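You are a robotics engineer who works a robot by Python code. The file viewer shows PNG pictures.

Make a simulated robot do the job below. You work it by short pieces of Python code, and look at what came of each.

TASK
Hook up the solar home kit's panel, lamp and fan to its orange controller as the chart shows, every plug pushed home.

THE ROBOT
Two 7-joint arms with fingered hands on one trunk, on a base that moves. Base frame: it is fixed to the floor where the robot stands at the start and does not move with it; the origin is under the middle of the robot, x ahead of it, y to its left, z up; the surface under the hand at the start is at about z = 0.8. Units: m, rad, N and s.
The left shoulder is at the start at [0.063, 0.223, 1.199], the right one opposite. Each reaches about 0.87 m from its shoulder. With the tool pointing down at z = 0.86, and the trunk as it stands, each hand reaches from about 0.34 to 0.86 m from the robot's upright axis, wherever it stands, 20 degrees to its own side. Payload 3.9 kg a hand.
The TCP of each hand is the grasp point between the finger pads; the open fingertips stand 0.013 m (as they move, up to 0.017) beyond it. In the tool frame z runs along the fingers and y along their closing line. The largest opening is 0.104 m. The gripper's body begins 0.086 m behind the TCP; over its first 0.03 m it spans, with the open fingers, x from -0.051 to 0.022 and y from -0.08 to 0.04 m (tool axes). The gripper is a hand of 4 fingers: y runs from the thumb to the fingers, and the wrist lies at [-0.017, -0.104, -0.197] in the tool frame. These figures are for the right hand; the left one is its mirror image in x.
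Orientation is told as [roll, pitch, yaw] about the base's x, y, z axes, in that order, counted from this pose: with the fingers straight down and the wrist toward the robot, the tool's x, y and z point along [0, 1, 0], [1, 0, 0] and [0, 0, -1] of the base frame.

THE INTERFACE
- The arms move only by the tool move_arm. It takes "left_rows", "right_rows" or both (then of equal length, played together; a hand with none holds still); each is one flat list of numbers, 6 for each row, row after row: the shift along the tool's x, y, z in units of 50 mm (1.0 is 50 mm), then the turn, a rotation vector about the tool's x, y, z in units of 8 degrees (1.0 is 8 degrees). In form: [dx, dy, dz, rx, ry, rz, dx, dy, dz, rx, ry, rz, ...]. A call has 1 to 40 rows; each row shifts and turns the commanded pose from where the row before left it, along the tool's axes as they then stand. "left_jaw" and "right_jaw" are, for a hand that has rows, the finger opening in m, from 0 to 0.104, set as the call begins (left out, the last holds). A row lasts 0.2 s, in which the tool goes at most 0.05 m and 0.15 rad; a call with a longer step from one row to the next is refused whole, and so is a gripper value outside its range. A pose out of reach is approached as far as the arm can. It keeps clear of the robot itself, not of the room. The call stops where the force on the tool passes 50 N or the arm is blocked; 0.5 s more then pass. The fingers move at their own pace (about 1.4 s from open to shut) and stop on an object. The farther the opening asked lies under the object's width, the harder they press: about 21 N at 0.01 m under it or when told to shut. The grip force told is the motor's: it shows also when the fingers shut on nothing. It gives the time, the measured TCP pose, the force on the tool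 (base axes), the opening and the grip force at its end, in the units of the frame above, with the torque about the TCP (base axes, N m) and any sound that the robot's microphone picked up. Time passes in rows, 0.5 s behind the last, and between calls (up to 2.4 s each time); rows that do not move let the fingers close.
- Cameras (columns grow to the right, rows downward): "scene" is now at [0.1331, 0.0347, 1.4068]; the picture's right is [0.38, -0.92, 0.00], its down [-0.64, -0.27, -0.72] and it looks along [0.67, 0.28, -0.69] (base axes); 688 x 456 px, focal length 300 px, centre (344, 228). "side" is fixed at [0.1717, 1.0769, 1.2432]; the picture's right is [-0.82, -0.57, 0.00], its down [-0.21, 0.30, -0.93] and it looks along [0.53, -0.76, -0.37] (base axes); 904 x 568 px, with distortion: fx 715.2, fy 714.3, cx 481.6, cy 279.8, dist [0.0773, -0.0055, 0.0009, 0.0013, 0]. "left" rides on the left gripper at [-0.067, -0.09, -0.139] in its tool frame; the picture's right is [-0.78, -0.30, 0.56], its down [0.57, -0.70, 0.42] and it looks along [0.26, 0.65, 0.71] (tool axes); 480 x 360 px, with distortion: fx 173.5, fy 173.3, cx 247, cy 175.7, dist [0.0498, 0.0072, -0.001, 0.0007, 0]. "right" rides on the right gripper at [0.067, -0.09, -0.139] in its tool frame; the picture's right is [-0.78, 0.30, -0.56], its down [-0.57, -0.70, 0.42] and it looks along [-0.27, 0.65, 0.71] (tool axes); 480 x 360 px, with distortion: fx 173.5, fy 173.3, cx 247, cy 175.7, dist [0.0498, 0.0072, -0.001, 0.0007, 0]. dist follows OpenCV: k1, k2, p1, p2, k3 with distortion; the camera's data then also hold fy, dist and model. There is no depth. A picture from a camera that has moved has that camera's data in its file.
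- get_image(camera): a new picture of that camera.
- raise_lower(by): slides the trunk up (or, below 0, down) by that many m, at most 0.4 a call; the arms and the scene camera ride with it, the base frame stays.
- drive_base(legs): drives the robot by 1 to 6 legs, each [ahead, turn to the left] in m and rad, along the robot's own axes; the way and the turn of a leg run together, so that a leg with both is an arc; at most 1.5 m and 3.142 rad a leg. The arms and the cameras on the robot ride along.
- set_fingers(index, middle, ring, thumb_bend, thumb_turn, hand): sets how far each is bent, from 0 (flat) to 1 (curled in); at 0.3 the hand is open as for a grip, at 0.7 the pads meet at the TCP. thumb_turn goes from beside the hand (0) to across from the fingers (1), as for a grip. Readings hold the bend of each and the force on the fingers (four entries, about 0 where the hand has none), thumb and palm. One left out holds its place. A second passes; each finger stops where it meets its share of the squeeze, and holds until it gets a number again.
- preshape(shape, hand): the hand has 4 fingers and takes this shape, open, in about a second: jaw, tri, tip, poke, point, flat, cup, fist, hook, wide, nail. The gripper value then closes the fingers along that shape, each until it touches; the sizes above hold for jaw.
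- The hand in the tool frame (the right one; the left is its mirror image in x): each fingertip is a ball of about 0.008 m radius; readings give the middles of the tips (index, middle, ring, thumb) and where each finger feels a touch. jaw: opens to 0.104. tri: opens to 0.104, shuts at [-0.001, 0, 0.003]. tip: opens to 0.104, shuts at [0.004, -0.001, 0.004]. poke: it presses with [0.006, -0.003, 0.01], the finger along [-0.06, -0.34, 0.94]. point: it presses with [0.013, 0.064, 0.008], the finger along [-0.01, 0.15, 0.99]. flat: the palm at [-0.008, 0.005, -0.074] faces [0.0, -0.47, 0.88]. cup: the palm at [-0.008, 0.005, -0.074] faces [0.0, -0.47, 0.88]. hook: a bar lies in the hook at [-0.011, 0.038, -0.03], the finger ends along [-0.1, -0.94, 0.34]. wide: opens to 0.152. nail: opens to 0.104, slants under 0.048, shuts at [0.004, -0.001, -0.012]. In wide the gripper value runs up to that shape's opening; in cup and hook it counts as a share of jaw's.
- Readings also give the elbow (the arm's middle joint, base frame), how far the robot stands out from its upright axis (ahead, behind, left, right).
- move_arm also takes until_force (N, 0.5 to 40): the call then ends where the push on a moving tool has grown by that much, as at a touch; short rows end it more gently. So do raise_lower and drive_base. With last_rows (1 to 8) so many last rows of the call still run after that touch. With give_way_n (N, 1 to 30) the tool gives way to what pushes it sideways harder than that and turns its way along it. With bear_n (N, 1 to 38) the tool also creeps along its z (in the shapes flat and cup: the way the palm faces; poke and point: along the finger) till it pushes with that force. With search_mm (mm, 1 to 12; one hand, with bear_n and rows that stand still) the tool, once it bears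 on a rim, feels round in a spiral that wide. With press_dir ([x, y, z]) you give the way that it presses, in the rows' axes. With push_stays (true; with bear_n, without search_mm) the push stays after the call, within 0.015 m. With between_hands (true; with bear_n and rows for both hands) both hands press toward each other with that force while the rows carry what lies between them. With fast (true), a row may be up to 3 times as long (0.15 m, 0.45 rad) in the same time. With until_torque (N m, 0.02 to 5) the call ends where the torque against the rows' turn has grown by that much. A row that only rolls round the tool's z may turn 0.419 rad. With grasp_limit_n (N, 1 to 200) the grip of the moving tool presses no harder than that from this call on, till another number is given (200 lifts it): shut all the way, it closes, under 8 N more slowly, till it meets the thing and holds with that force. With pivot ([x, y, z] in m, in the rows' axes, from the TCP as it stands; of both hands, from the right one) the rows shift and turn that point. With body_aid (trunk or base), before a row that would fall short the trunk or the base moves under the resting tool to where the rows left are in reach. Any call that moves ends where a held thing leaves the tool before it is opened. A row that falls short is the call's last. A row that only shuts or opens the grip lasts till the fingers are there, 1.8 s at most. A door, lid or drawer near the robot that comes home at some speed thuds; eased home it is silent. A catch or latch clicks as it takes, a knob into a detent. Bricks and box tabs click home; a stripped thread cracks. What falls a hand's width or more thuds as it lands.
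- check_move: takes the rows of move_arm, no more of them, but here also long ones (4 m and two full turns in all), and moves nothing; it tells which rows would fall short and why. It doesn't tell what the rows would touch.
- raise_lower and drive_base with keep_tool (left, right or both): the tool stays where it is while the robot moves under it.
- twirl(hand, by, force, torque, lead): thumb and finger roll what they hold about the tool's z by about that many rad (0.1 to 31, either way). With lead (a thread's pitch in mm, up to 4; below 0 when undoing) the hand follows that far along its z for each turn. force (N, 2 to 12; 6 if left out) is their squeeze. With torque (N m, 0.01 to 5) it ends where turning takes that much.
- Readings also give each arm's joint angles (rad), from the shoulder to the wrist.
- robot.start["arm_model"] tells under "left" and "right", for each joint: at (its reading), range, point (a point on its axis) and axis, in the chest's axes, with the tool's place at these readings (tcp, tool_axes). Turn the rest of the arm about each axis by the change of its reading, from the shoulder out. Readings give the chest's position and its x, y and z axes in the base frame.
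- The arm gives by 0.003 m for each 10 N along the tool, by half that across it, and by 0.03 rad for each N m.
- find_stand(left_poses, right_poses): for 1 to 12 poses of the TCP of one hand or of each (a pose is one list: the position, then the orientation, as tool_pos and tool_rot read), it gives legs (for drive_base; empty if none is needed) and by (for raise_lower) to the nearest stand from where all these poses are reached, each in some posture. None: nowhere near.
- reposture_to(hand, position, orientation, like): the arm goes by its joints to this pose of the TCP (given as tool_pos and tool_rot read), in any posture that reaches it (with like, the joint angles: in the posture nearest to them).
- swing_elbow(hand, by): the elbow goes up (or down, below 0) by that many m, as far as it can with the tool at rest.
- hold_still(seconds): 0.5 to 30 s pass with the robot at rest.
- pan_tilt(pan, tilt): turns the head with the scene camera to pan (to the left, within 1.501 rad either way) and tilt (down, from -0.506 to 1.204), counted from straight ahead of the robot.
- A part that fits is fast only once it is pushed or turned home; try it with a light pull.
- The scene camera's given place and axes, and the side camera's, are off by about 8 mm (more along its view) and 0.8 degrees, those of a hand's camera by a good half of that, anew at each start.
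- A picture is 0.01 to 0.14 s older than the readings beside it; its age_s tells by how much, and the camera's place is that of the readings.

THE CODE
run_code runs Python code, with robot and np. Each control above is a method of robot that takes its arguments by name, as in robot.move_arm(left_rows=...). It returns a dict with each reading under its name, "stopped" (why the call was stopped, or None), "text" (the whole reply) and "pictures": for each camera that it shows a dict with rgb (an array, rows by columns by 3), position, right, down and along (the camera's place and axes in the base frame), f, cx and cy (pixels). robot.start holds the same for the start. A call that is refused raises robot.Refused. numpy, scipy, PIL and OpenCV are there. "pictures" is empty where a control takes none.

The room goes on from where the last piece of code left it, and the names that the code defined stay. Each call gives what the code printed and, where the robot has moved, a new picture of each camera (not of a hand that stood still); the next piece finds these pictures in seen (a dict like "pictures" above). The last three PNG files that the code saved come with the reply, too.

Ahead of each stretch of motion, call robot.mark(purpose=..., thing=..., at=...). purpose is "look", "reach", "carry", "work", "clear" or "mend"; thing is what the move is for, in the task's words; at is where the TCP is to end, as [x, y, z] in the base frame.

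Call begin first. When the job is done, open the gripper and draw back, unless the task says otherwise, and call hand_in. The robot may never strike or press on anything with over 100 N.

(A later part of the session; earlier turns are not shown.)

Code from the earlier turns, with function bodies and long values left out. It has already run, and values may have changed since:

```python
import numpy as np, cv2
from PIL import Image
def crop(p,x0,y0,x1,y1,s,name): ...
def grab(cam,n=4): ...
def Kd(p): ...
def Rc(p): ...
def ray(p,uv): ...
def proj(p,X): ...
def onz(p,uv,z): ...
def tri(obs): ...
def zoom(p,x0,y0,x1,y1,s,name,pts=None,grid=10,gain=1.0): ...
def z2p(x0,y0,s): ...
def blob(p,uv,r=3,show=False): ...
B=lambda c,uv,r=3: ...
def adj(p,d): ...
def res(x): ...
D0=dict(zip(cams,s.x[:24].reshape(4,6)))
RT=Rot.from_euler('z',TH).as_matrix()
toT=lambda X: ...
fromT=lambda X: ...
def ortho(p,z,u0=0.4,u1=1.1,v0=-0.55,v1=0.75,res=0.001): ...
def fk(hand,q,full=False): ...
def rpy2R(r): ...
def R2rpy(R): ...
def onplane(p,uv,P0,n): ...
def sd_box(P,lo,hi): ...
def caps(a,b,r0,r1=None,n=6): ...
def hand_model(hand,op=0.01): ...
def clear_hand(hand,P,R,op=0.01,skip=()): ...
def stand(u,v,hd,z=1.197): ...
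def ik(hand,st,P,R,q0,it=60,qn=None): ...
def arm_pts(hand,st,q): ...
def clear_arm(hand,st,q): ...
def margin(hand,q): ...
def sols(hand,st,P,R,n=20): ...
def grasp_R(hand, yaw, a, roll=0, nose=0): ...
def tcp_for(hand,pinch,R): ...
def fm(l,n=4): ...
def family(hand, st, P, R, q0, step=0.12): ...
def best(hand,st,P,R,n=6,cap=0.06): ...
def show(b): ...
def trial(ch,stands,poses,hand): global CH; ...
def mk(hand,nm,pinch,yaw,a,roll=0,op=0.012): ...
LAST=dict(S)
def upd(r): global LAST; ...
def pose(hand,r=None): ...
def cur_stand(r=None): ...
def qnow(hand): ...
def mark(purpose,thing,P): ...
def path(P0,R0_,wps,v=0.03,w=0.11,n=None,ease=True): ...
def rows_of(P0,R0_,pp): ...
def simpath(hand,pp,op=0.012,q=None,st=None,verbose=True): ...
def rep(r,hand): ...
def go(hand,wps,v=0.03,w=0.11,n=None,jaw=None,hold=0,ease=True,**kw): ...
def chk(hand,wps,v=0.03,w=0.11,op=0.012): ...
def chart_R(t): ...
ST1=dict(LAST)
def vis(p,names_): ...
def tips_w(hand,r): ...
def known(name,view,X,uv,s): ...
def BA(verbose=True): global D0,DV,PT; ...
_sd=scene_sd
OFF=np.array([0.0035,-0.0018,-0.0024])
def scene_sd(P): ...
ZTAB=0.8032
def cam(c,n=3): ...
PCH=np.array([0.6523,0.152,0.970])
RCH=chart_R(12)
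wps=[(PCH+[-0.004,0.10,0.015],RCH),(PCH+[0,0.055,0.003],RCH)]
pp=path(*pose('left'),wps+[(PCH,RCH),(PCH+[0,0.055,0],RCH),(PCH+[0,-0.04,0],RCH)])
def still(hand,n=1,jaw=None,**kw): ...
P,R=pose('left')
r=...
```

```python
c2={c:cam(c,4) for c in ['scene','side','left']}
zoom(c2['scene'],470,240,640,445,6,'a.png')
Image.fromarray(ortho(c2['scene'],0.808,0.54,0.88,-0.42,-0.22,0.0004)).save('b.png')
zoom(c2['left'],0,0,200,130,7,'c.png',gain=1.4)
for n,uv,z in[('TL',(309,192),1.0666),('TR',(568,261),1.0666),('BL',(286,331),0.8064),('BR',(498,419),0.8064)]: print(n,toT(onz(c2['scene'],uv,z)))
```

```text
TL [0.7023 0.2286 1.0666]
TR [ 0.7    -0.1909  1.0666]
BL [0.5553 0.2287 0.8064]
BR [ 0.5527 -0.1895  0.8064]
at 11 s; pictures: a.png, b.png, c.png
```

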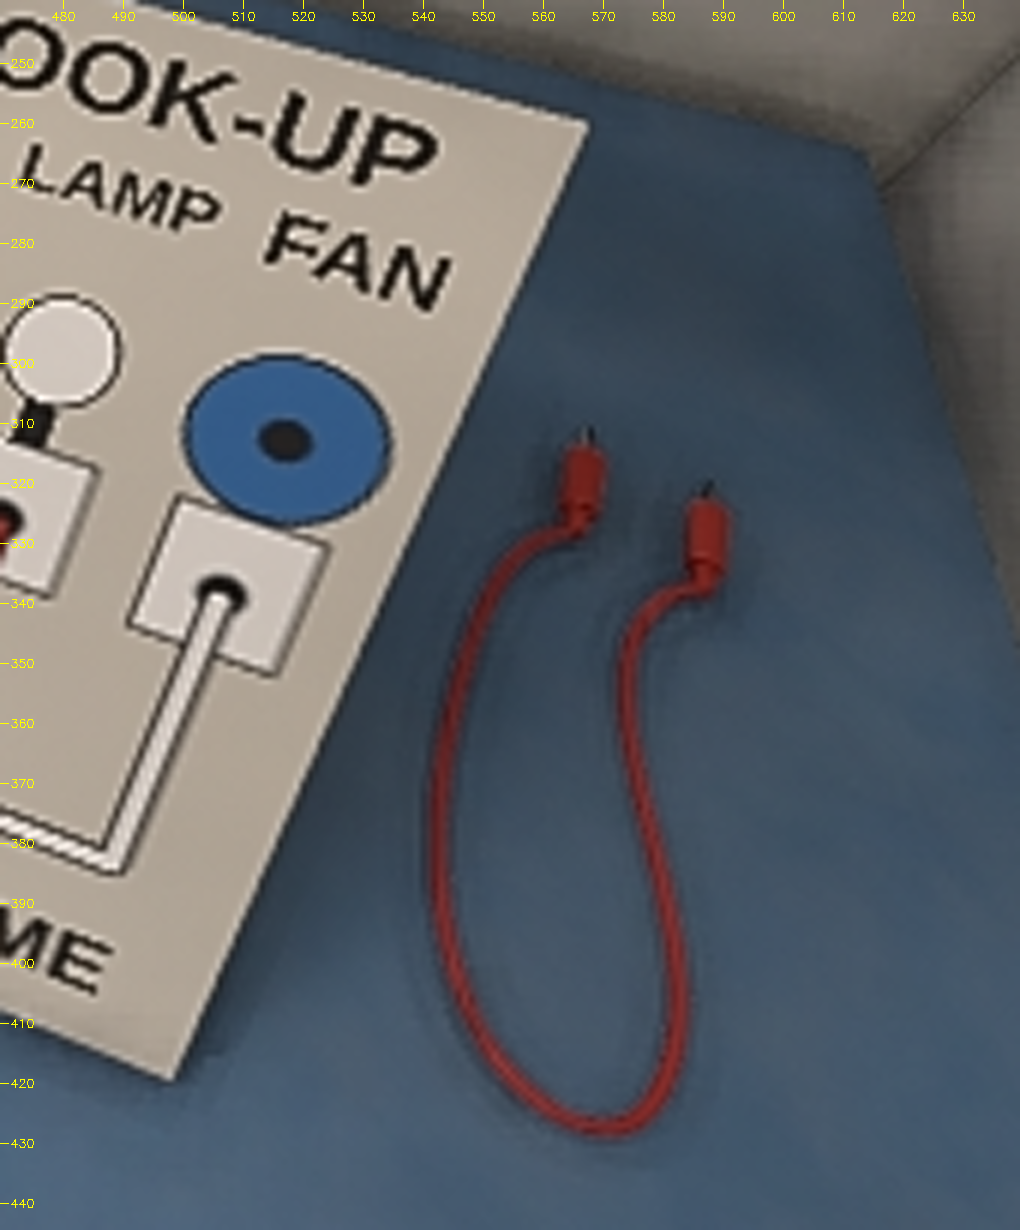

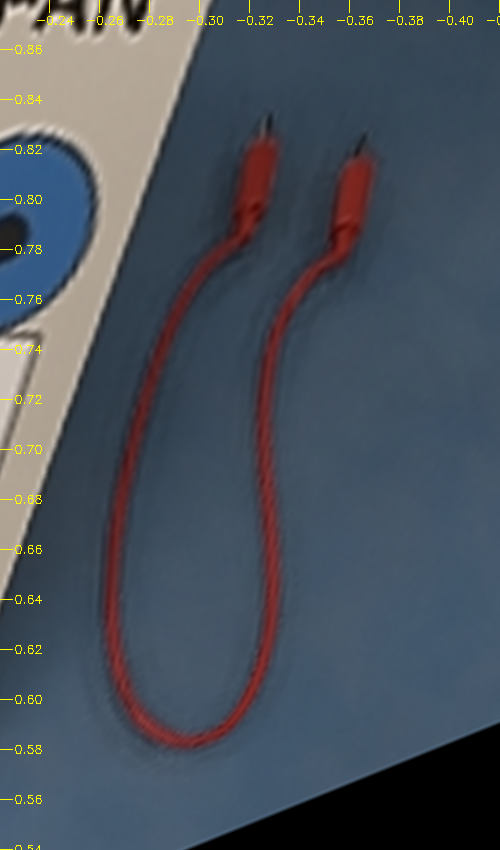

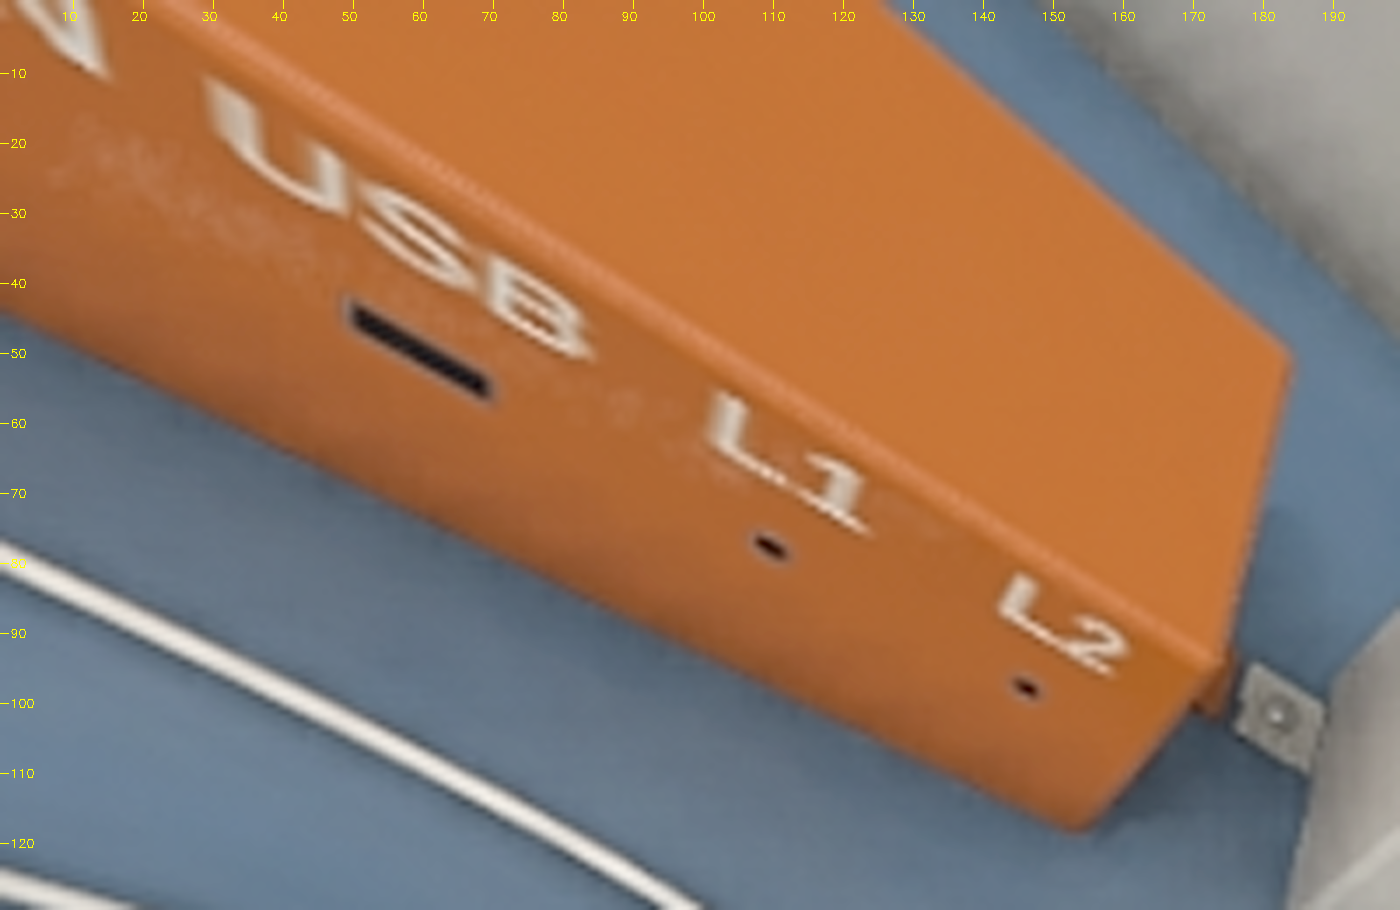

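```python
CH=np.array([-0.001,0.052,0])
def armviz(p,hand,name,box,s):
    st=cur_stand(); q=qnow(hand); P,R,pts,axs=fk(hand,q,True); A=pts@st[1].T+st[0]; ax=axs@st[1].T
    X=[A[3],A[4],A[5],A[6]]+[A[5]+ax[5]*k for k in(-0.09,-0.06,-0.03,0.03,0.06,0.09)]+[A[3]*(1-t)+A[5]*t for t in(0.5,0.7,0.9)]
    uv=proj(p,fromT(np.array(X))); print(np.round(uv),ax[5],A[5]); zoom(p,*box,s,name,pts=uv,grid=50)
armviz(c2['side'],'left','a.png',(470,100,904,420),3)
armviz(c2['scene'],'left','b.png',(40,160,340,456),4)
armviz(c2['scene'],'right','c.png',(280,0,688,220),3)
print(fk('left',qnow('left'))[0]@cur_stand()[1].T+cur_stand()[0],pose('left')[0])
```

```text
[[1006.  372.]
 [ 862.  330.]
 [ 582.  243.]
 [ 564.  251.]
 [ 527.  331.]
 [ 545.  301.]
 [ 564.  272.]
 [ 600.  215.]
 [ 618.  187.]
 [ 636.  159.]
 [ 786.  306.]
 [ 703.  280.]
 [ 622.  255.]] [-0.3669 -0.6059  0.7059] [0.5735 0.4003 1.041 ]
[[ 43. 475.]
 [104. 370.]
 [188. 222.]
 [221. 230.]
 [190. 228.]
 [189. 226.]
 [189. 224.]
 [188. 220.]
 [187. 217.]
 [186. 214.]
 [130. 323.]
 [156. 278.]
 [178. 239.]] [-0.3669 -0.6059  0.7059] [0.5735 0.4003 1.041 ]
[[1140.  209.]
 [ 848.   76.]
 [ 424.   20.]
 [ 421.   73.]
 [ 486.  -81.]
 [ 466.  -48.]
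 [ 445.  -14.]
 [ 402.   55.]
 [ 381.   90.]
 [ 359.  125.]
 [ 701.   93.]
 [ 576.   60.]
 [ 471.   32.]] [-0.7752  0.2398 -0.5843] [0.5789 0.0517 1.3577]
[0.6521 0.2045 0.9682] [0.6516 0.204  0.9696]
at 11 s; pictures: a.png, b.png, c.png
```

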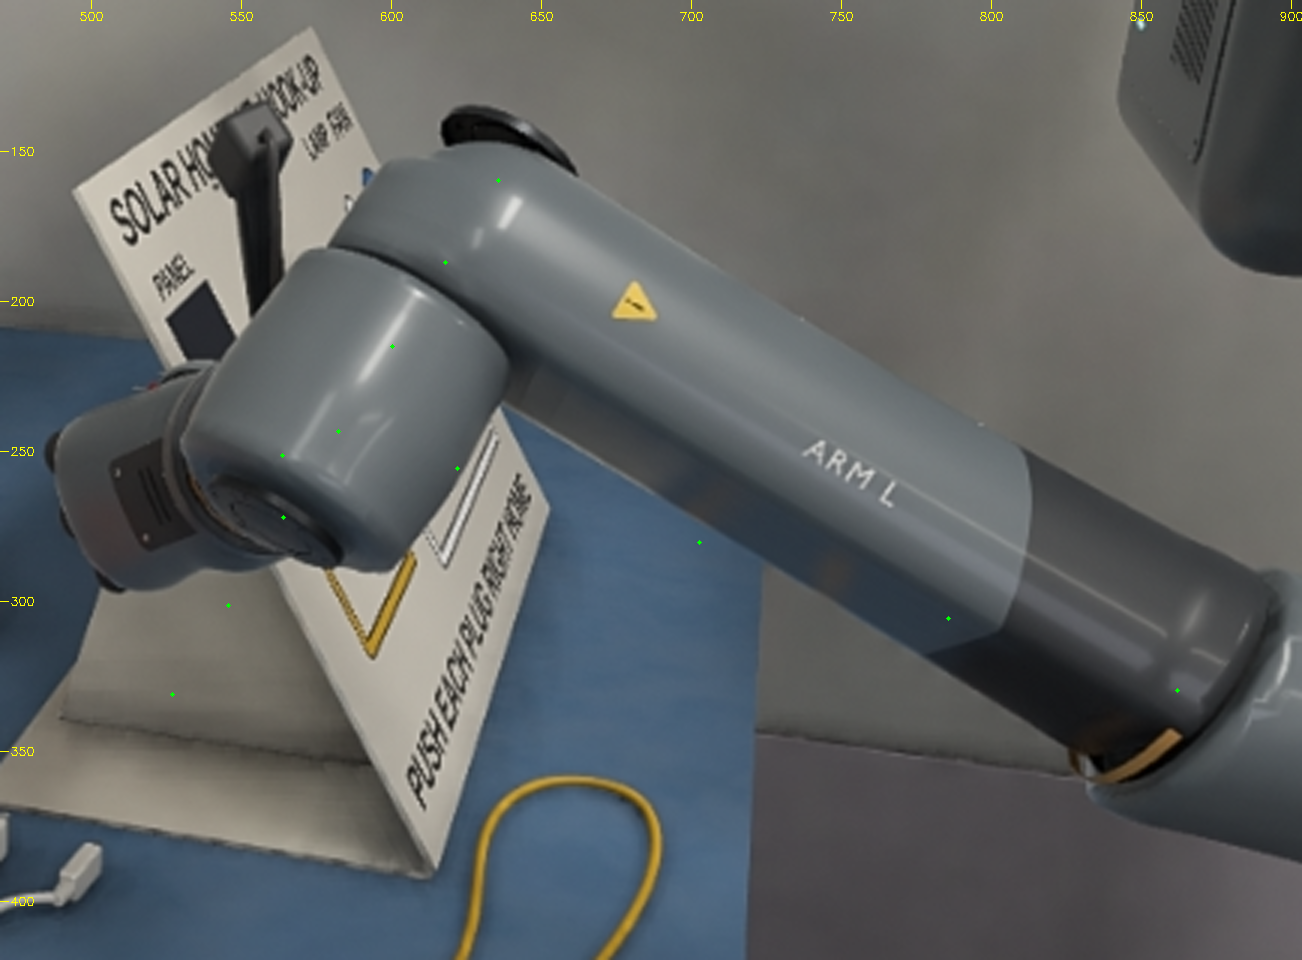

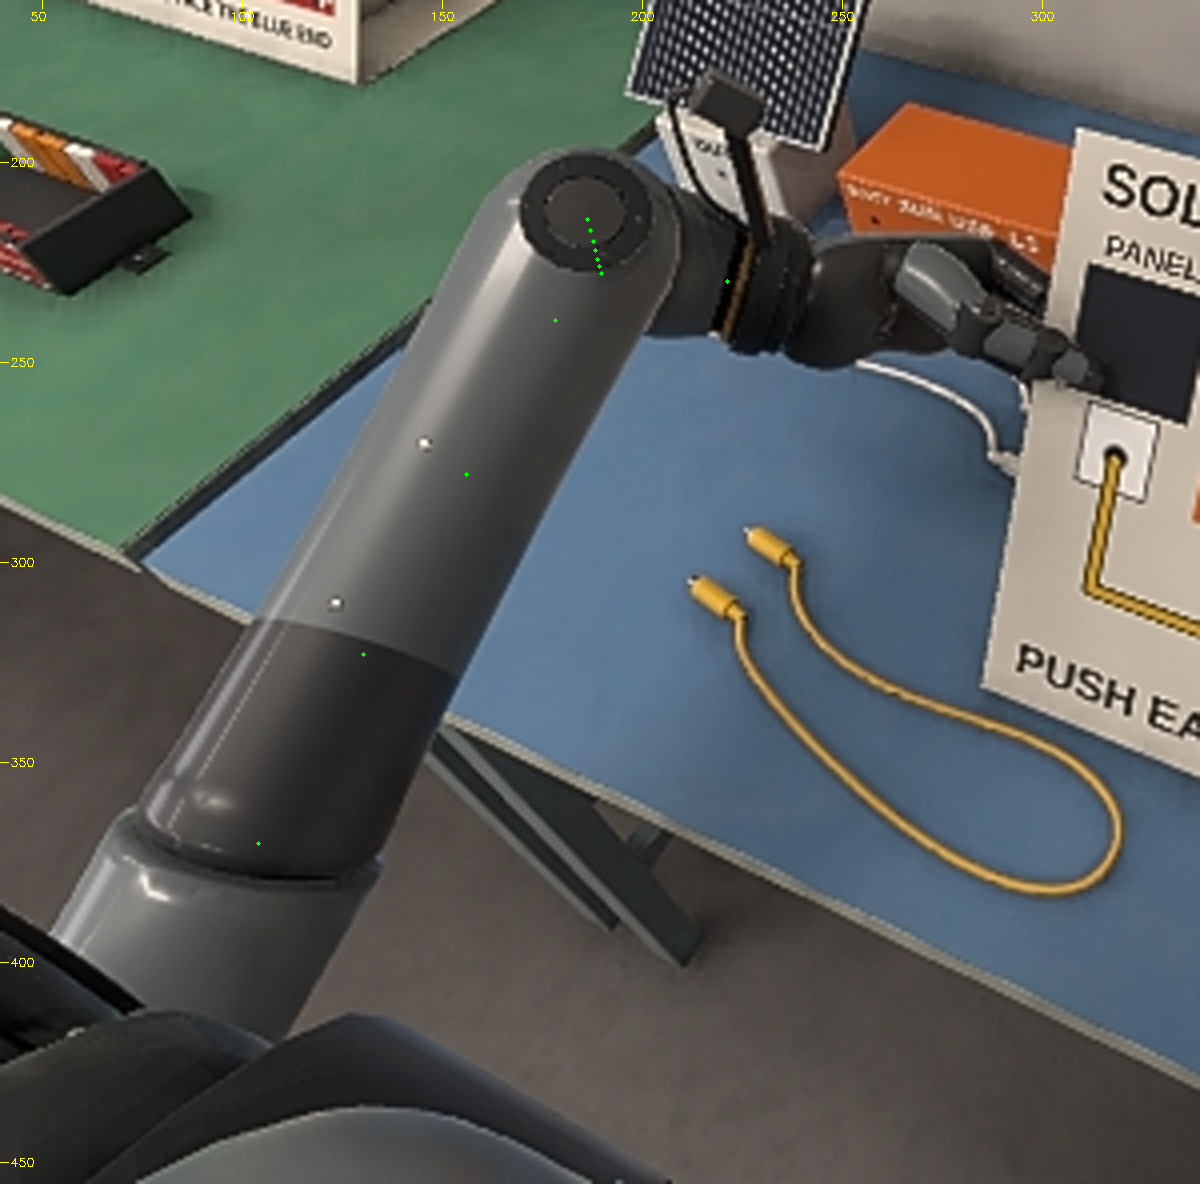

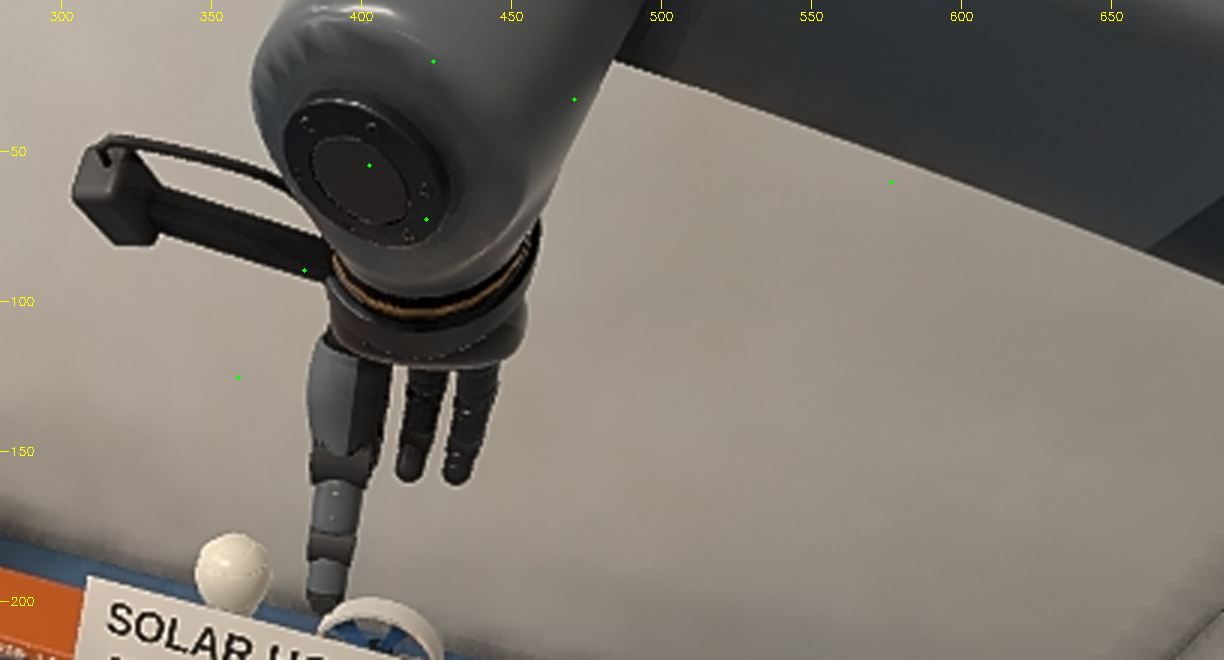

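```python
def arm_model(hand,st,q):
    p,r,pts,axs=fk(hand,q,True); A=pts@st[1].T+st[0]; ax=axs@st[1].T; s=1 if hand=='left' else -1
    W=A[5]+s*ax[5]*0.068
    return {'upper':caps(A[1],A[3],0.06,0.055),'elbow':np.vstack([caps(A[3]-0.04*ax[3],A[3]+0.04*ax[3],0.055),caps(A[3],A[4],0.05,0.044)]),'fore':caps(A[4],W,0.042,0.036,12),'hous':caps(A[5]-s*ax[5]*0.012,W+s*ax[5]*0.004,0.039)}
def clear_arm(hand,st,q):
    AMd=arm_model(hand,st,q); M=np.vstack(list(AMd.values())); lab=sum([[k]*len(v) for k,v in AMd.items()],[])
    out=[]
    for o,d in scene_sd(M[:,:3]).items():
        e=d-M[:,3]; i=int(np.argmin(e)); out.append((round(float(e[i]),4),lab[i]+'/'+o))
    return min(out)
RP=np.array([0.8003,-0.3604,ZTAB+0.0085])
for a in(10,15,20):
    RR=grasp_R('right',-12,a); PR=tcp_for('right',RP,RR)
    mid=grasp_R('right',30,a)
    for wps in ([([0.74,-0.22,1.17],mid),(PR+[0,0,0.2],RR),(PR+[0,0,0.05],RR),(PR,RR)],):
        pp=path(*pose('right'),wps); q=simpath('right',pp,op=0.03)
    fam=family('right',cur_stand(),PR,RR,q,0.2)
    for qq in sorted(fam,key=lambda q:q[2]): print('   ',np.round(qq,2),clear_arm('right',cur_stand(),qq),np.round(arm_pts('right',cur_stand(),qq)[3],2))
```

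```text
right rows 26 fail 0 arm (-0.0471, 'elbow/wall', 14) hand (0.0005999999999998853, 'index', 'table', 25) margin 0.11 q [ 1.14  0.92 -1.39  1.2  -2.18  1.57 -0.7 ] elbow [ 0.508 -0.414  1.155]
    [ 1.73  0.66 -2.54  1.15 -1.31  1.06 -0.61] (0.0508, 'hous/chart') [ 0.56 -0.32  1.26]
    [ 1.71  0.68 -2.48  1.15 -1.36  1.08 -0.6 ] (0.0452, 'elbow/wall') [ 0.55 -0.33  1.26]
    [ 1.66  0.74 -2.36  1.15 -1.48  1.15 -0.59] (0.0316, 'elbow/wall') [ 0.55 -0.34  1.25]
    [ 1.6   0.79 -2.23  1.15 -1.59  1.21 -0.59] (0.0198, 'elbow/wall') [ 0.54 -0.36  1.24]
    [ 1.53  0.83 -2.09  1.16 -1.69  1.28 -0.59] (0.0097, 'elbow/wall') [ 0.54 -0.37  1.23]
    [ 1.46  0.87 -1.95  1.16 -1.79  1.34 -0.6 ] (0.0015, 'elbow/wall') [ 0.53 -0.38  1.22]
    [ 1.38  0.9  -1.81  1.17 -1.89  1.4  -0.62] (-0.0048, 'elbow/wall') [ 0.53 -0.39  1.2 ]
    [ 1.3   0.91 -1.67  1.18 -1.99  1.46 -0.64] (-0.0092, 'elbow/wall') [ 0.52 -0.4   1.19]
    [ 1.22  0.92 -1.53  1.19 -2.09  1.52 -0.67] (-0.0119, 'elbow/wall') [ 0.51 -0.41  1.17]
    [ 1.14  0.92 -1.39  1.2  -2.18  1.57 -0.7 ] (-0.0127, 'elbow/wall') [ 0.51 -0.41  1.16]
    [ 1.06  0.91 -1.25  1.21 -2.28  1.62 -0.73] (-0.0116, 'elbow/wall') [ 0.5  -0.42  1.14]
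    [ 0.98  0.89 -1.11  1.22 -2.38  1.67 -0.77] (-0.016, 'elbow/wall') [ 0.49 -0.42  1.12]
    [ 0.9   0.87 -0.98  1.23 -2.48  1.72 -0.82] (-0.0203, 'elbow/wall') [ 0.49 -0.42  1.1 ]
    [ 0.83  0.83 -0.84  1.25 -2.59  1.76 -0.87] (-0.0225, 'elbow/wall') [ 0.48 -0.42  1.09]
    [ 0.76  0.78 -0.72  1.26 -2.7   1.79 -0.93] (-0.0224, 'elbow/wall') [ 0.47 -0.41  1.07]
    [ 0.7   0.73 -0.6   1.28 -2.81  1.83 -0.99] (-0.0199, 'elbow/wall') [ 0.46 -0.41  1.05]
right rows 26 fail 0 arm (-0.0557, 'elbow/wall', 14) hand (0.0005999999999998853, 'index', 'table', 25) margin 0.15 q [ 1.12  0.95 -1.38  1.28 -2.25  1.55 -0.6 ] elbow [ 0.502 -0.422  1.154]
    [ 1.75  0.67 -2.54  1.22 -1.41  1.02 -0.46] (0.0395, 'hous/chart') [ 0.55 -0.32  1.27]
    [ 1.72  0.7  -2.48  1.22 -1.47  1.05 -0.46] (0.0395, 'hous/chart') [ 0.55 -0.33  1.27]
    [ 1.67  0.76 -2.35  1.22 -1.58  1.12 -0.45] (0.0285, 'elbow/wall') [ 0.55 -0.35  1.26]
    [ 1.6   0.81 -2.22  1.23 -1.68  1.19 -0.46] (0.0156, 'elbow/wall') [ 0.54 -0.36  1.24]
    [ 1.53  0.86 -2.08  1.23 -1.78  1.26 -0.47] (0.0047, 'elbow/wall') [ 0.54 -0.38  1.23]
    [ 1.46  0.89 -1.95  1.24 -1.88  1.32 -0.48] (-0.0043, 'elbow/wall') [ 0.53 -0.39  1.22]
    [ 1.38  0.92 -1.81  1.25 -1.97  1.38 -0.51] (-0.0112, 'elbow/wall') [ 0.52 -0.4   1.2 ]
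    [ 1.29  0.94 -1.67  1.26 -2.07  1.44 -0.53] (-0.0162, 'elbow/wall') [ 0.52 -0.41  1.19]
    [ 1.21  0.95 -1.52  1.27 -2.16  1.5  -0.56] (-0.0193, 'elbow/wall') [ 0.51 -0.42  1.17]
    [ 1.12  0.95 -1.38  1.28 -2.25  1.55 -0.6 ] (-0.0204, 'elbow/wall') [ 0.5  -0.42  1.15]
    [ 1.03  0.94 -1.24  1.29 -2.34  1.6  -0.64] (-0.0196, 'elbow/wall') [ 0.49 -0.43  1.14]
    [ 0.95  0.92 -1.11  1.3  -2.43  1.65 -0.68] (-0.024, 'elbow/wall') [ 0.49 -0.43  1.12]
    [ 0.87  0.89 -0.97  1.31 -2.53  1.69 -0.73] (-0.0282, 'elbow/wall') [ 0.48 -0.43  1.1 ]
    [ 0.79  0.85 -0.84  1.33 -2.63  1.73 -0.79] (-0.0302, 'elbow/wall') [ 0.47 -0.42  1.08]
    [ 0.72  0.81 -0.71  1.34 -2.74  1.77 -0.85] (-0.0298, 'elbow/wall') [ 0.46 -0.42  1.06]
    [ 0.66  0.76 -0.61  1.36 -2.83  1.79 -0.91] (-0.0275, 'elbow/wall') [ 0.45 -0.41  1.05]
right rows 26 fail 0 arm (-0.064, 'elbow/wall', 13) hand (0.0005999999999998853, 'index', 'table', 25) margin 0.19 q [ 1.1   0.97 -1.38  1.35 -2.32  1.53 -0.5 ] elbow [ 0.496 -0.428  1.153]
    [ 1.76  0.67 -2.54  1.28 -1.51  0.99 -0.31] (0.0298, 'hous/chart') [ 0.55 -0.32  1.27]
    [ 1.73  0.7  -2.47  1.28 -1.58  1.03 -0.31] (0.0298, 'hous/chart') [ 0.55 -0.33  1.27]
    [ 1.67  0.77 -2.34  1.28 -1.68  1.11 -0.31] (0.0265, 'elbow/wall') [ 0.55 -0.35  1.26]
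    [ 1.6   0.83 -2.21  1.29 -1.78  1.18 -0.32] (0.0125, 'elbow/wall') [ 0.54 -0.36  1.25]
    [ 1.53  0.87 -2.08  1.3  -1.88  1.24 -0.34] (0.0008, 'elbow/wall') [ 0.53 -0.38  1.23]
    [ 1.45  0.91 -1.94  1.31 -1.97  1.31 -0.36] (-0.0089, 'elbow/wall') [ 0.53 -0.39  1.22]
    [ 1.37  0.94 -1.8   1.32 -2.06  1.37 -0.39] (-0.0164, 'elbow/wall') [ 0.52 -0.41  1.2 ]
    [ 1.28  0.96 -1.66  1.33 -2.15  1.43 -0.43] (-0.0218, 'elbow/wall') [ 0.51 -0.41  1.19]
    [ 1.19  0.97 -1.52  1.34 -2.23  1.48 -0.46] (-0.0252, 'elbow/wall') [ 0.5  -0.42  1.17]
    [ 1.1   0.97 -1.38  1.35 -2.32  1.53 -0.5 ] (-0.0266, 'elbow/wall') [ 0.5  -0.43  1.15]
    [ 1.01  0.96 -1.24  1.36 -2.4   1.58 -0.55] (-0.0261, 'elbow/wall') [ 0.49 -0.43  1.13]
    [ 0.92  0.94 -1.1   1.37 -2.49  1.63 -0.6 ] (-0.0305, 'elbow/wall') [ 0.48 -0.43  1.12]
    [ 0.83  0.91 -0.97  1.38 -2.59  1.67 -0.65] (-0.0347, 'elbow/wall') [ 0.47 -0.43  1.1 ]
    [ 0.75  0.87 -0.84  1.4  -2.69  1.71 -0.71] (-0.0365, 'elbow/wall') [ 0.46 -0.43  1.08]
    [ 0.68  0.82 -0.71  1.41 -2.79  1.74 -0.78] (-0.0359, 'elbow/wall') [ 0.45 -0.43  1.06]
    [ 0.65  0.8  -0.66  1.42 -2.83  1.75 -0.81] (-0.0348, 'elbow/wall') [ 0.45 -0.42  1.05]
at 11 s; pictures: none, as the robot has not moved
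```

```python
def scene_sd(P):
    d=_sd(P-OFF); d['wall']=np.minimum(1.045-P[:,0],P[:,1]+0.471); return d
def simjoint(hand,q0,q1,op=0.03,st=None):
    st=st or cur_stand(); wa=(9,);wh=(9,)
    for t in np.linspace(0,1,21):
        q=q0*(1-t)+q1*t; p,r=fk(hand,q); P=st[1]@p+st[0]; R=st[1]@r
        wa=min(wa,clear_arm(hand,st,q)+(round(t,2),)); wh=min(wh,clear_hand(hand,P,R,op)[0]+(round(t,2),))
    return wa,wh
st=cur_stand()
a=14; RR=grasp_R('right',-12,a); PR=tcp_for('right',RP,RR)
for q3 in(-2.1,-2.3,-2.45):
    q,ok=ik('right',st,PR,RR,[1.66,0.74,-2.36,1.15,-1.48,1.15,-0.59]); fam=family('right',st,PR,RR,q,0.05); q=min(fam,key=lambda q:abs(q[2]-q3))
    print('grasp',np.round(q,2),clear_arm('right',st,q))
    for h in(0.06,0.1,0.15,0.2,0.26):
        q,ok=ik('right',st,PR+[0,0,h],RR,q); print('  h',h,ok,np.round(q,2),clear_arm('right',st,q),np.round(arm_pts('right',st,q)[3],2),simjoint('right',qnow('right'),q))
```

```text
grasp [ 1.53  0.85 -2.08  1.22 -1.77  1.26 -0.49] (0.0146, 'elbow/wall')
  h 0.06 True [ 1.65  0.95 -2.08  1.33 -1.74  1.34 -0.53] (0.0012, 'elbow/wall') [ 0.52 -0.39  1.27] ((0.0007, 'hous/chart', np.float64(0.9)), (0.011069414235930823, 'wrist', 'chart', np.float64(0.85)))
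  h 0.1 True [ 1.72  1.01 -2.07  1.38 -1.72  1.39 -0.56] (-0.0058, 'elbow/wall') [ 0.51 -0.4   1.29] ((-0.0058, 'elbow/wall', np.float64(1.0)), (0.018462707769515675, 'thumb', 'chart', np.float64(0.3)))
  h 0.15 True [ 1.81  1.07 -2.06  1.43 -1.7   1.46 -0.62] (-0.0125, 'elbow/wall') [ 0.5  -0.4   1.31] ((-0.0125, 'elbow/wall', np.float64(1.0)), (0.025702326602189476, 'thumb', 'chart', np.float64(0.3)))
  h 0.2 True [ 1.9   1.12 -2.04  1.45 -1.68  1.53 -0.68] (-0.0169, 'elbow/wall') [ 0.49 -0.41  1.34] ((-0.0169, 'elbow/wall', np.float64(1.0)), (0.03697216535301102, 'thumb', 'chart', np.float64(0.3)))
  h 0.26 True [ 2.    1.16 -2.02  1.44 -1.65  1.62 -0.76] (-0.0186, 'elbow/wall') [ 0.47 -0.41  1.36] ((-0.0186, 'elbow/wall', np.float64(1.0)), (0.04527273079838542, 'thumb', 'chart', np.float64(0.15)))
grasp [ 1.63  0.78 -2.28  1.21 -1.61  1.16 -0.48] (0.0315, 'elbow/wall')
  h 0.06 True [ 1.77  0.88 -2.29  1.32 -1.6   1.23 -0.52] (0.0191, 'elbow/wall') [ 0.53 -0.37  1.29] ((-0.0028, 'hous/chart', np.float64(0.9)), (6.369201919869533e-05, 'thumb', 'chart', np.float64(0.25)))
  h 0.1 True [ 1.85  0.93 -2.28  1.38 -1.58  1.28 -0.56] (0.0122, 'elbow/wall') [ 0.52 -0.37  1.31] ((0.0122, 'elbow/wall', np.float64(1.0)), (0.007243305190624057, 'thumb', 'chart', np.float64(0.25)))
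  h 0.15 True [ 1.95  1.   -2.28  1.42 -1.56  1.35 -0.61] (0.0051, 'elbow/wall') [ 0.5  -0.38  1.34] ((0.0051, 'elbow/wall', np.float64(1.0)), (0.012917512357747744, 'thumb', 'chart', np.float64(0.3)))
  h 0.2 True [ 2.04  1.05 -2.27  1.44 -1.54  1.42 -0.67] (-0.0, 'elbow/wall') [ 0.49 -0.39  1.36] ((-0.0, 'elbow/wall', np.float64(1.0)), (0.024327894886881238, 'thumb', 'chart', np.float64(0.35)))
  h 0.26 True [ 2.14  1.09 -2.26  1.43 -1.51  1.51 -0.76] (-0.003, 'elbow/wall') [ 0.47 -0.39  1.38] ((-0.003, 'elbow/wall', np.float64(1.0)), (0.03971016291822189, 'thumb', 'chart', np.float64(0.15)))
grasp [ 1.71  0.71 -2.44  1.21 -1.47  1.07 -0.48] (0.0416, 'hous/chart')
  h 0.06 True [ 1.85  0.8  -2.45  1.32 -1.46  1.14 -0.52] (0.021, 'hous/chart') [ 0.54 -0.34  1.31] ((-0.006, 'hous/chart', np.float64(0.9)), (-0.007038254986434861, 'thumb', 'chart', np.float64(0.25)))
  h 0.1 True [ 1.94  0.86 -2.45  1.37 -1.45  1.18 -0.56] (0.0281, 'hous/chart') [ 0.52 -0.35  1.33] ((0.0153, 'hous/chart', np.float64(0.9)), (-0.005192027256168068, 'thumb', 'chart', np.float64(0.25)))
  h 0.15 True [ 2.04  0.92 -2.45  1.42 -1.43  1.25 -0.62] (0.024, 'elbow/wall') [ 0.51 -0.36  1.36] ((0.024, 'elbow/wall', np.float64(1.0)), (-0.0005713081358211577, 'thumb', 'chart', np.float64(0.3)))
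  h 0.2 True [ 2.14  0.97 -2.45  1.44 -1.41  1.32 -0.68] (0.0185, 'elbow/wall') [ 0.49 -0.36  1.38] ((0.0185, 'elbow/wall', np.float64(1.0)), (0.01066078328005025, 'thumb', 'chart', np.float64(0.35)))
  h 0.26 True [ 2.25  1.01 -2.44  1.43 -1.39  1.41 -0.77] (0.0146, 'elbow/wall') [ 0.47 -0.37  1.4 ] ((0.0146, 'elbow/wall', np.float64(1.0)), (0.02587880197758742, 'thumb', 'chart', np.float64(0.35)))
at 11 s; pictures: none, as the robot has not moved
```

```python
P1,R1_=pose('left',ST1)
pp=path(P1,R1_,[(PCH+[-0.004,0.10,0.015],RCH),(PCH+[0,0.045,0.002],RCH),(PCH,RCH)])
q=simpath('left',pp,q=np.array(ST1['left_joint angles']))
print('actual [-0.164, 0.471, 0.18, 2.227, 1.408, -1.312, 1.084]')
q=simpath('left',path(PCH,RCH,[(PCH+[0,0.053,0],RCH)]),q=np.array([-0.164, 0.471, 0.18, 2.227, 1.408, -1.311, 1.08])); print('actual',qnow('left'))
P0,R0r=pose('right')
res_=[]
for dz in(0.06,0.10,0.13):
  st=(cur_stand()[0]+[0,0,dz],cur_stand()[1])
  for uv_ in(0.80,0.86,0.90):
    for yaw1 in(50,20):
      wps=[([uv_,-0.2,1.10+dz*0.5],grasp_R('right',yaw1,a)),([uv_*0.6+0.32,-0.34,0.96],grasp_R('right',-5,a)),(PR+[0,0,0.05],RR),(PR,RR)]
      print(dz,uv_,yaw1,end=' '); simpath('right',path(P0+[0,0,dz],R0r,wps),op=0.03,st=st)
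```

```text
left rows 19 fail 0 arm (0.1172, 'hous/chart', 18) hand (-0.012307842650522427, 'curl', 'chart', 16) margin 0.16 q [-0.14  0.37  0.21  2.23  1.35 -1.4   1.07] elbow [0.243 0.308 0.929]
actual [-0.164, 0.471, 0.18, 2.227, 1.408, -1.312, 1.084]
left rows 2 fail 0 arm (0.137, 'hous/chart', 0) hand (-0.01142882640029046, 'curl', 'chart', 0) margin 0.33 q [-0.16  0.52  0.31  2.14  1.53 -1.39  1.  ] elbow [0.238 0.347 0.949]
actual [-0.161  0.513  0.305  2.136  1.534 -1.382  0.995]
0.06 0.8 50 right rows 26 fail 0 arm (-0.0432, 'elbow/wall', 12) hand (0.0005999999999998853, 'index', 'table', 25) margin 0.35 q [ 1.03  0.83 -1.36  1.11 -2.31  1.47 -0.62] elbow [ 0.505 -0.401  1.177]
0.06 0.8 20 right rows 26 fail 0 arm (-0.026, 'elbow/wall', 18) hand (0.0005999999999998853, 'index', 'table', 25) margin 0.22 q [ 1.06  0.83 -1.41  1.11 -2.28  1.45 -0.6 ] elbow [ 0.508 -0.4    1.183]
0.06 0.86 50 right rows 28 fail 0 arm (-0.0175, 'elbow/wall', 15) hand (0.0005999999999998853, 'index', 'table', 27) margin 0.37 q [ 1.03  0.83 -1.36  1.11 -2.31  1.47 -0.62] elbow [ 0.505 -0.401  1.178]
0.06 0.86 20 right rows 26 fail 0 arm (-0.0075, 'elbow/wall', 21) hand (0.0005999999999998853, 'index', 'table', 25) margin 0.29 q [ 1.06  0.83 -1.41  1.11 -2.28  1.45 -0.6 ] elbow [ 0.508 -0.4    1.183]
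0.06 0.9 50 right rows 29 fail 0 arm (-0.0033, 'elbow/wall', 25) hand (0.0005999999999998853, 'index', 'table', 28) margin 0.37 q [ 1.03  0.83 -1.37  1.11 -2.31  1.47 -0.62] elbow [ 0.505 -0.401  1.178]
0.06 0.9 20 right rows 27 fail 0 arm (-0.0033, 'elbow/wall', 23) hand (0.0005999999999998853, 'index', 'table', 26) margin 0.33 q [ 1.06  0.83 -1.41  1.11 -2.28  1.45 -0.6 ] elbow [ 0.508 -0.4    1.183]
0.1 0.8 50 right rows 27 fail 0 arm (-0.0432, 'elbow/wall', 12) hand (0.0005999999999998853, 'index', 'table', 26) margin 0.37 q [ 0.98  0.74 -1.36  0.98 -2.35  1.4  -0.62] elbow [ 0.506 -0.383  1.195]
0.1 0.8 20 right rows 27 fail 0 arm (-0.0206, 'elbow/wall', 19) hand (0.0005999999999998853, 'index', 'table', 26) margin 0.24 q [ 1.01  0.74 -1.42  0.97 -2.31  1.38 -0.61] elbow [ 0.51  -0.381  1.2  ]
0.1 0.86 50 right rows 28 fail 0 arm (-0.0169, 'elbow/wall', 14) hand (0.0005999999999998853, 'index', 'table', 27) margin 0.37 q [ 0.99  0.74 -1.37  0.98 -2.35  1.4  -0.62] elbow [ 0.507 -0.383  1.195]
0.1 0.86 20 right rows 27 fail 0 arm (0.003, 'elbow/wall', 21) hand (0.0005999999999998853, 'index', 'table', 26) margin 0.31 q [ 1.01  0.74 -1.42  0.97 -2.31  1.38 -0.61] elbow [ 0.51  -0.381  1.2  ]
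0.1 0.9 50 right rows 29 fail 0 arm (0.004, 'elbow/wall', 16) hand (0.0005999999999998853, 'index', 'table', 28) margin 0.37 q [ 0.99  0.74 -1.37  0.98 -2.34  1.4  -0.62] elbow [ 0.507 -0.383  1.196]
0.1 0.9 20 right rows 28 fail 0 arm (0.01, 'elbow/wall', 24) hand (0.0005999999999998853, 'index', 'table', 27) margin 0.34 q [ 1.01  0.74 -1.42  0.97 -2.31  1.38 -0.61] elbow [ 0.51  -0.381  1.2  ]
0.13 0.8 50 right rows 27 fail 0 arm (-0.043, 'elbow/wall', 12) hand (0.0005999999999998853, 'index', 'table', 26) margin 0.37 q [ 0.95  0.66 -1.36  0.86 -2.38  1.34 -0.64] elbow [ 0.507 -0.365  1.207]
0.13 0.8 20 right rows 27 fail 0 arm (-0.0161, 'elbow/wall', 18) hand (0.0005999999999998853, 'index', 'table', 26) margin 0.26 q [ 0.98  0.66 -1.42  0.85 -2.33  1.32 -0.62] elbow [ 0.511 -0.363  1.212]
0.13 0.86 50 right rows 28 fail 0 arm (-0.0163, 'elbow/wall', 14) hand (0.0005999999999998853, 'index', 'table', 27) margin 0.37 q [ 0.95  0.66 -1.36  0.85 -2.38  1.34 -0.63] elbow [ 0.507 -0.365  1.207]
0.13 0.86 20 right rows 28 fail 0 arm (0.0094, 'elbow/wall', 19) hand (0.0005999999999998853, 'index', 'table', 27) margin 0.32 q [ 0.98  0.66 -1.42  0.85 -2.33  1.32 -0.62] elbow [ 0.51  -0.363  1.212]
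0.13 0.9 50 right rows 29 fail 0 arm (0.0051, 'elbow/wall', 15) hand (0.0005999999999998853, 'index', 'table', 28) margin 0.37 q [ 0.96  0.66 -1.37  0.85 -2.37  1.34 -0.63] elbow [ 0.508 -0.365  1.208]
0.13 0.9 20 right rows 29 fail 0 arm (0.0214, 'elbow/wall', 24) hand (0.0005999999999998853, 'index', 'table', 28) margin 0.35 q [ 0.98  0.66 -1.42  0.85 -2.33  1.32 -0.62] elbow [ 0.51  -0.364  1.212]
at 11 s; pictures: none, as the robot has not moved
```

```python
for dz in(0.08,0.11):
  st=(cur_stand()[0]+[0,0,dz],cur_stand()[1])
  q,ok=ik('right',st,PR,RR,[1.3,0.7,-2.0,1.0,-1.8,1.2,-0.55]); fam=family('right',st,PR,RR,q,0.05)
  for q3 in(-1.9,-2.1,-2.3):
    qg=min(fam,key=lambda q:abs(q[2]-q3)); print(dz,'grasp',np.round(qg,2),clear_arm('right',st,qg))
    for off in([0,0,0.07],[0.01,-0.01,0.10],[0.03,0,0.12]):
        q,ok=ik('right',st,PR+off,RR,qg); print('  ',off,ok,np.round(q,2),clear_arm('right',st,q),np.round(arm_pts('right',st,q)[3],2),simjoint('right',qnow('right'),q,st=st))
  ql,ok=ik('left',st,*pose('left'),qnow('left')); print('left',ok,np.round(ql,2))
```

```text
0.08 grasp [ 1.28  0.74 -1.91  1.01 -1.92  1.24 -0.51] (0.03, 'elbow/wall')
   [0, 0, 0.07] True [ 1.42  0.88 -1.91  1.21 -1.9   1.33 -0.51] (0.0063, 'elbow/wall') [ 0.53 -0.39  1.29] ((0.0063, 'elbow/wall', np.float64(1.0)), (0.022934199643216663, 'wrist', 'chart', np.float64(0.95)))
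   [0.01, -0.01, 0.1] True [ 1.46  0.93 -1.9   1.22 -1.88  1.35 -0.56] (-0.0004, 'elbow/wall') [ 0.53 -0.4   1.3 ] ((-0.0004, 'elbow/wall', np.float64(1.0)), (0.044321446262488275, 'wrist', 'chart', np.float64(0.85)))
   [0.03, 0, 0.12] True [ 1.49  0.89 -1.88  1.15 -1.85  1.38 -0.62] (0.0111, 'elbow/wall') [ 0.53 -0.38  1.31] ((0.0111, 'elbow/wall', np.float64(1.0)), (0.061492375612252924, 'wrist', 'chart', np.float64(0.85)))
0.08 grasp [ 1.38  0.69 -2.12  0.99 -1.76  1.15 -0.48] (0.0409, 'elbow/wall')
   [0, 0, 0.07] True [ 1.53  0.82 -2.12  1.19 -1.74  1.23 -0.49] (0.0199, 'elbow/wall') [ 0.54 -0.37  1.31] ((0.0087, 'hous/chart', np.float64(0.95)), (0.01900216264198446, 'wrist', 'chart', np.float64(0.9)))
   [0.01, -0.01, 0.1] True [ 1.58  0.87 -2.12  1.21 -1.72  1.25 -0.54] (0.0128, 'elbow/wall') [ 0.54 -0.38  1.32] ((0.0128, 'elbow/wall', np.float64(1.0)), (0.0384019267238224, 'wrist', 'chart', np.float64(0.85)))
   [0.03, 0, 0.12] True [ 1.6   0.84 -2.09  1.14 -1.69  1.29 -0.6 ] (0.0228, 'elbow/wall') [ 0.54 -0.37  1.33] ((0.0228, 'elbow/wall', np.float64(1.0)), (0.054953520271220024, 'curl', 'chart', np.float64(0.6)))
0.08 grasp [ 1.45  0.64 -2.29  0.99 -1.61  1.08 -0.48] (0.0416, 'hous/chart')
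   [0, 0, 0.07] True [ 1.62  0.76 -2.29  1.19 -1.61  1.14 -0.48] (0.0203, 'hous/chart') [ 0.55 -0.35  1.32] ((0.0061, 'hous/chart', np.float64(0.9)), (0.013687649040044707, 'wrist', 'chart', np.float64(0.85)))
   [0.01, -0.01, 0.1] True [ 1.67  0.81 -2.29  1.2  -1.59  1.17 -0.54] (0.0272, 'elbow/wall') [ 0.54 -0.36  1.34] ((0.0272, 'elbow/wall', np.float64(1.0)), (0.03151370266986383, 'wrist', 'chart', np.float64(0.8)))
   [0.03, 0, 0.12] True [ 1.68  0.78 -2.27  1.13 -1.56  1.21 -0.6 ] (0.0358, 'elbow/wall') [ 0.55 -0.35  1.34] ((0.0358, 'elbow/wall', np.float64(1.0)), (0.04304826046963503, 'curl', 'chart', np.float64(0.55)))
left True [-0.19  0.45  0.23  1.98  1.49 -1.32  0.8 ]
0.11 grasp [ 1.22  0.67 -1.91  0.89 -1.93  1.2  -0.52] (0.0418, 'hous/chart')
   [0, 0, 0.07] True [ 1.36  0.82 -1.91  1.13 -1.91  1.29 -0.5 ] (0.0155, 'elbow/wall') [ 0.53 -0.38  1.3 ] ((0.012, 'hous/chart', np.float64(0.95)), (0.024049428773993693, 'wrist', 'chart', np.float64(0.95)))
   [0.01, -0.01, 0.1] True [ 1.41  0.87 -1.9   1.15 -1.89  1.31 -0.55] (0.0076, 'elbow/wall') [ 0.53 -0.39  1.31] ((0.0076, 'elbow/wall', np.float64(1.0)), (0.04711314416069346, 'wrist', 'chart', np.float64(0.85)))
   [0.03, 0, 0.12] True [ 1.43  0.84 -1.88  1.08 -1.87  1.34 -0.61] (0.0186, 'elbow/wall') [ 0.54 -0.38  1.32] ((0.0186, 'elbow/wall', np.float64(1.0)), (0.06481987615974966, 'wrist', 'chart', np.float64(0.85)))
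0.11 grasp [ 1.31  0.62 -2.11  0.88 -1.75  1.12 -0.5 ] (0.0417, 'hous/chart')
   [0, 0, 0.07] True [ 1.47  0.77 -2.12  1.12 -1.75  1.19 -0.48] (0.0204, 'hous/chart') [ 0.54 -0.36  1.32] ((0.0096, 'hous/chart', np.float64(0.95)), (0.020901564573646128, 'wrist', 'chart', np.float64(0.9)))
   [0.01, -0.01, 0.1] True [ 1.52  0.82 -2.12  1.14 -1.73  1.22 -0.53] (0.0203, 'elbow/wall') [ 0.54 -0.37  1.33] ((0.0203, 'elbow/wall', np.float64(1.0)), (0.040522402338822754, 'wrist', 'chart', np.float64(0.85)))
   [0.03, 0, 0.12] True [ 1.54  0.79 -2.09  1.07 -1.7   1.25 -0.59] (0.0299, 'elbow/wall') [ 0.54 -0.36  1.34] ((0.0299, 'elbow/wall', np.float64(1.0)), (0.05811392679736629, 'wrist', 'chart', np.float64(0.85)))
0.11 grasp [ 1.38  0.56 -2.32  0.87 -1.57  1.04 -0.49] (0.0417, 'hous/chart')
   [0, 0, 0.07] True [ 1.56  0.69 -2.33  1.11 -1.58  1.09 -0.47] (0.0204, 'hous/chart') [ 0.55 -0.34  1.33] ((0.0068, 'hous/chart', np.float64(0.95)), (0.014670006961077127, 'wrist', 'chart', np.float64(0.85)))
   [0.01, -0.01, 0.1] True [ 1.62  0.75 -2.33  1.13 -1.56  1.12 -0.52] (0.0374, 'elbow/wall') [ 0.55 -0.35  1.35] ((0.0321, 'hous/chart', np.float64(0.95)), (0.032667091376070566, 'wrist', 'chart', np.float64(0.85)))
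   [0.03, 0, 0.12] True [ 1.63  0.72 -2.3   1.07 -1.53  1.16 -0.58] (0.0452, 'elbow/wall') [ 0.55 -0.34  1.35] ((0.0452, 'elbow/wall', np.float64(1.0)), (0.04510716600539896, 'curl', 'chart', np.float64(0.6)))
left True [-0.19  0.43  0.2   1.91  1.48 -1.3   0.72]
at 11 s; pictures: none, as the robot has not moved
```

```python
PH=PR+[0.03,0,0.12]
mark('reach','red lead, first plug',PH)
r=upd(robot.raise_lower(by=0.11,keep_tool='left')); rep(r,'left'); rep(r,'right')
r=upd(robot.preshape(shape='tip',hand='right')); print(r['right_fingertips'],r['right_bend'],r['right_opening'])
st=cur_stand(); qh,ok=ik('right',st,PH,RR,[1.63,0.72,-2.3,1.07,-1.53,1.16,-0.58]); print(ok,qh,simjoint('right',qnow('right'),qh,op=0.1))
def repost(hand,P,R,q):
    r=upd(robot.reposture_to(hand=hand,position=[float(x) for x in fromT(P)],orientation=[float(x) for x in R2rpy(RT@R)],like=[float(x) for x in q])); rep(r,hand); return r
wa,wh=simjoint('right',qnow('right'),qh,op=0.1)
if ok and wa[0]>0.025 and wh[0]>0.02: r=repost('right',PH,RR,qh)
```

```text
t 13.6 stopped None left P [0.6518 0.2041 0.9695] F [-0.3  0.2 -0.8] M [-0.07 -0.15 -0.05] open 0.0 grip 20.7 q [-0.185, 0.436, 0.204, 1.911, 1.487, -1.3, 0.724] elbow [0.232 0.323 1.042] ff [10.1, 5.4, 4.7, 0.1, 20.4, 0.0]
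   ['left_touch: [[-0.0066, -0.001, 0.0045], [0.0114, -0.0007, 0.0037], [0.0302, -0.0011, 0.0009], [-0.0002, -0.0041, 0.0032]]']
t 13.6 stopped None right P [0.6838 0.0685 1.2706] F [0.2 0.6 0. ] M [-0.03  0.02  0.  ] open 0.1038 grip 0.0 q [1.799, 0.635, -1.115, 1.616, -1.887, 1.649, -1.817] elbow [ 0.55  -0.287  1.424] ff [0.0, 0.0, 0.1, 0.0, 0.0, 0.0]
   ['left_touch: [[-0.0066, -0.001, 0.0045], [0.0114, -0.0007, 0.0037], [0.0302, -0.0011, 0.0009], [-0.0002, -0.0041, 0.0032]]']
[[0.0121, 0.058, 0.0026], [-0.0112, -0.0029, -0.0411], [-0.0291, -0.0076, -0.0493], [0.0003, -0.0597, 0.0011]] [0.32, 0.9, 0.92, 0.3, 0.98] 0.0983
True [ 1.634   0.7245 -2.3001  1.0705 -1.5295  1.1615 -0.5845] ((0.0442, 'elbow/wall', np.float64(1.0)), (0.0316080526088753, 'thumb', 'chart', np.float64(0.45)))
t 16.9 stopped None right P [ 0.8256 -0.3599  0.9341] F [0.9 0.2 0.9] M [0.02 0.02 0.02] open 0.0981 grip 0.1 q [1.606, 0.742, -2.248, 1.066, -1.573, 1.178, -0.585] elbow [ 0.549 -0.345  1.347] ff [0.0, 0.0, 0.0, 0.0, 0.0, 0.1]
   ['left_touch: [[-0.007, -0.0012, 0.0039], [0.0107, -0.0014, 0.0037], [0.0294, -0.0007, 0.0012], [-0.001, -0.0047, 0.0031]]']
at 17 s; pictures: scene, right, side
```

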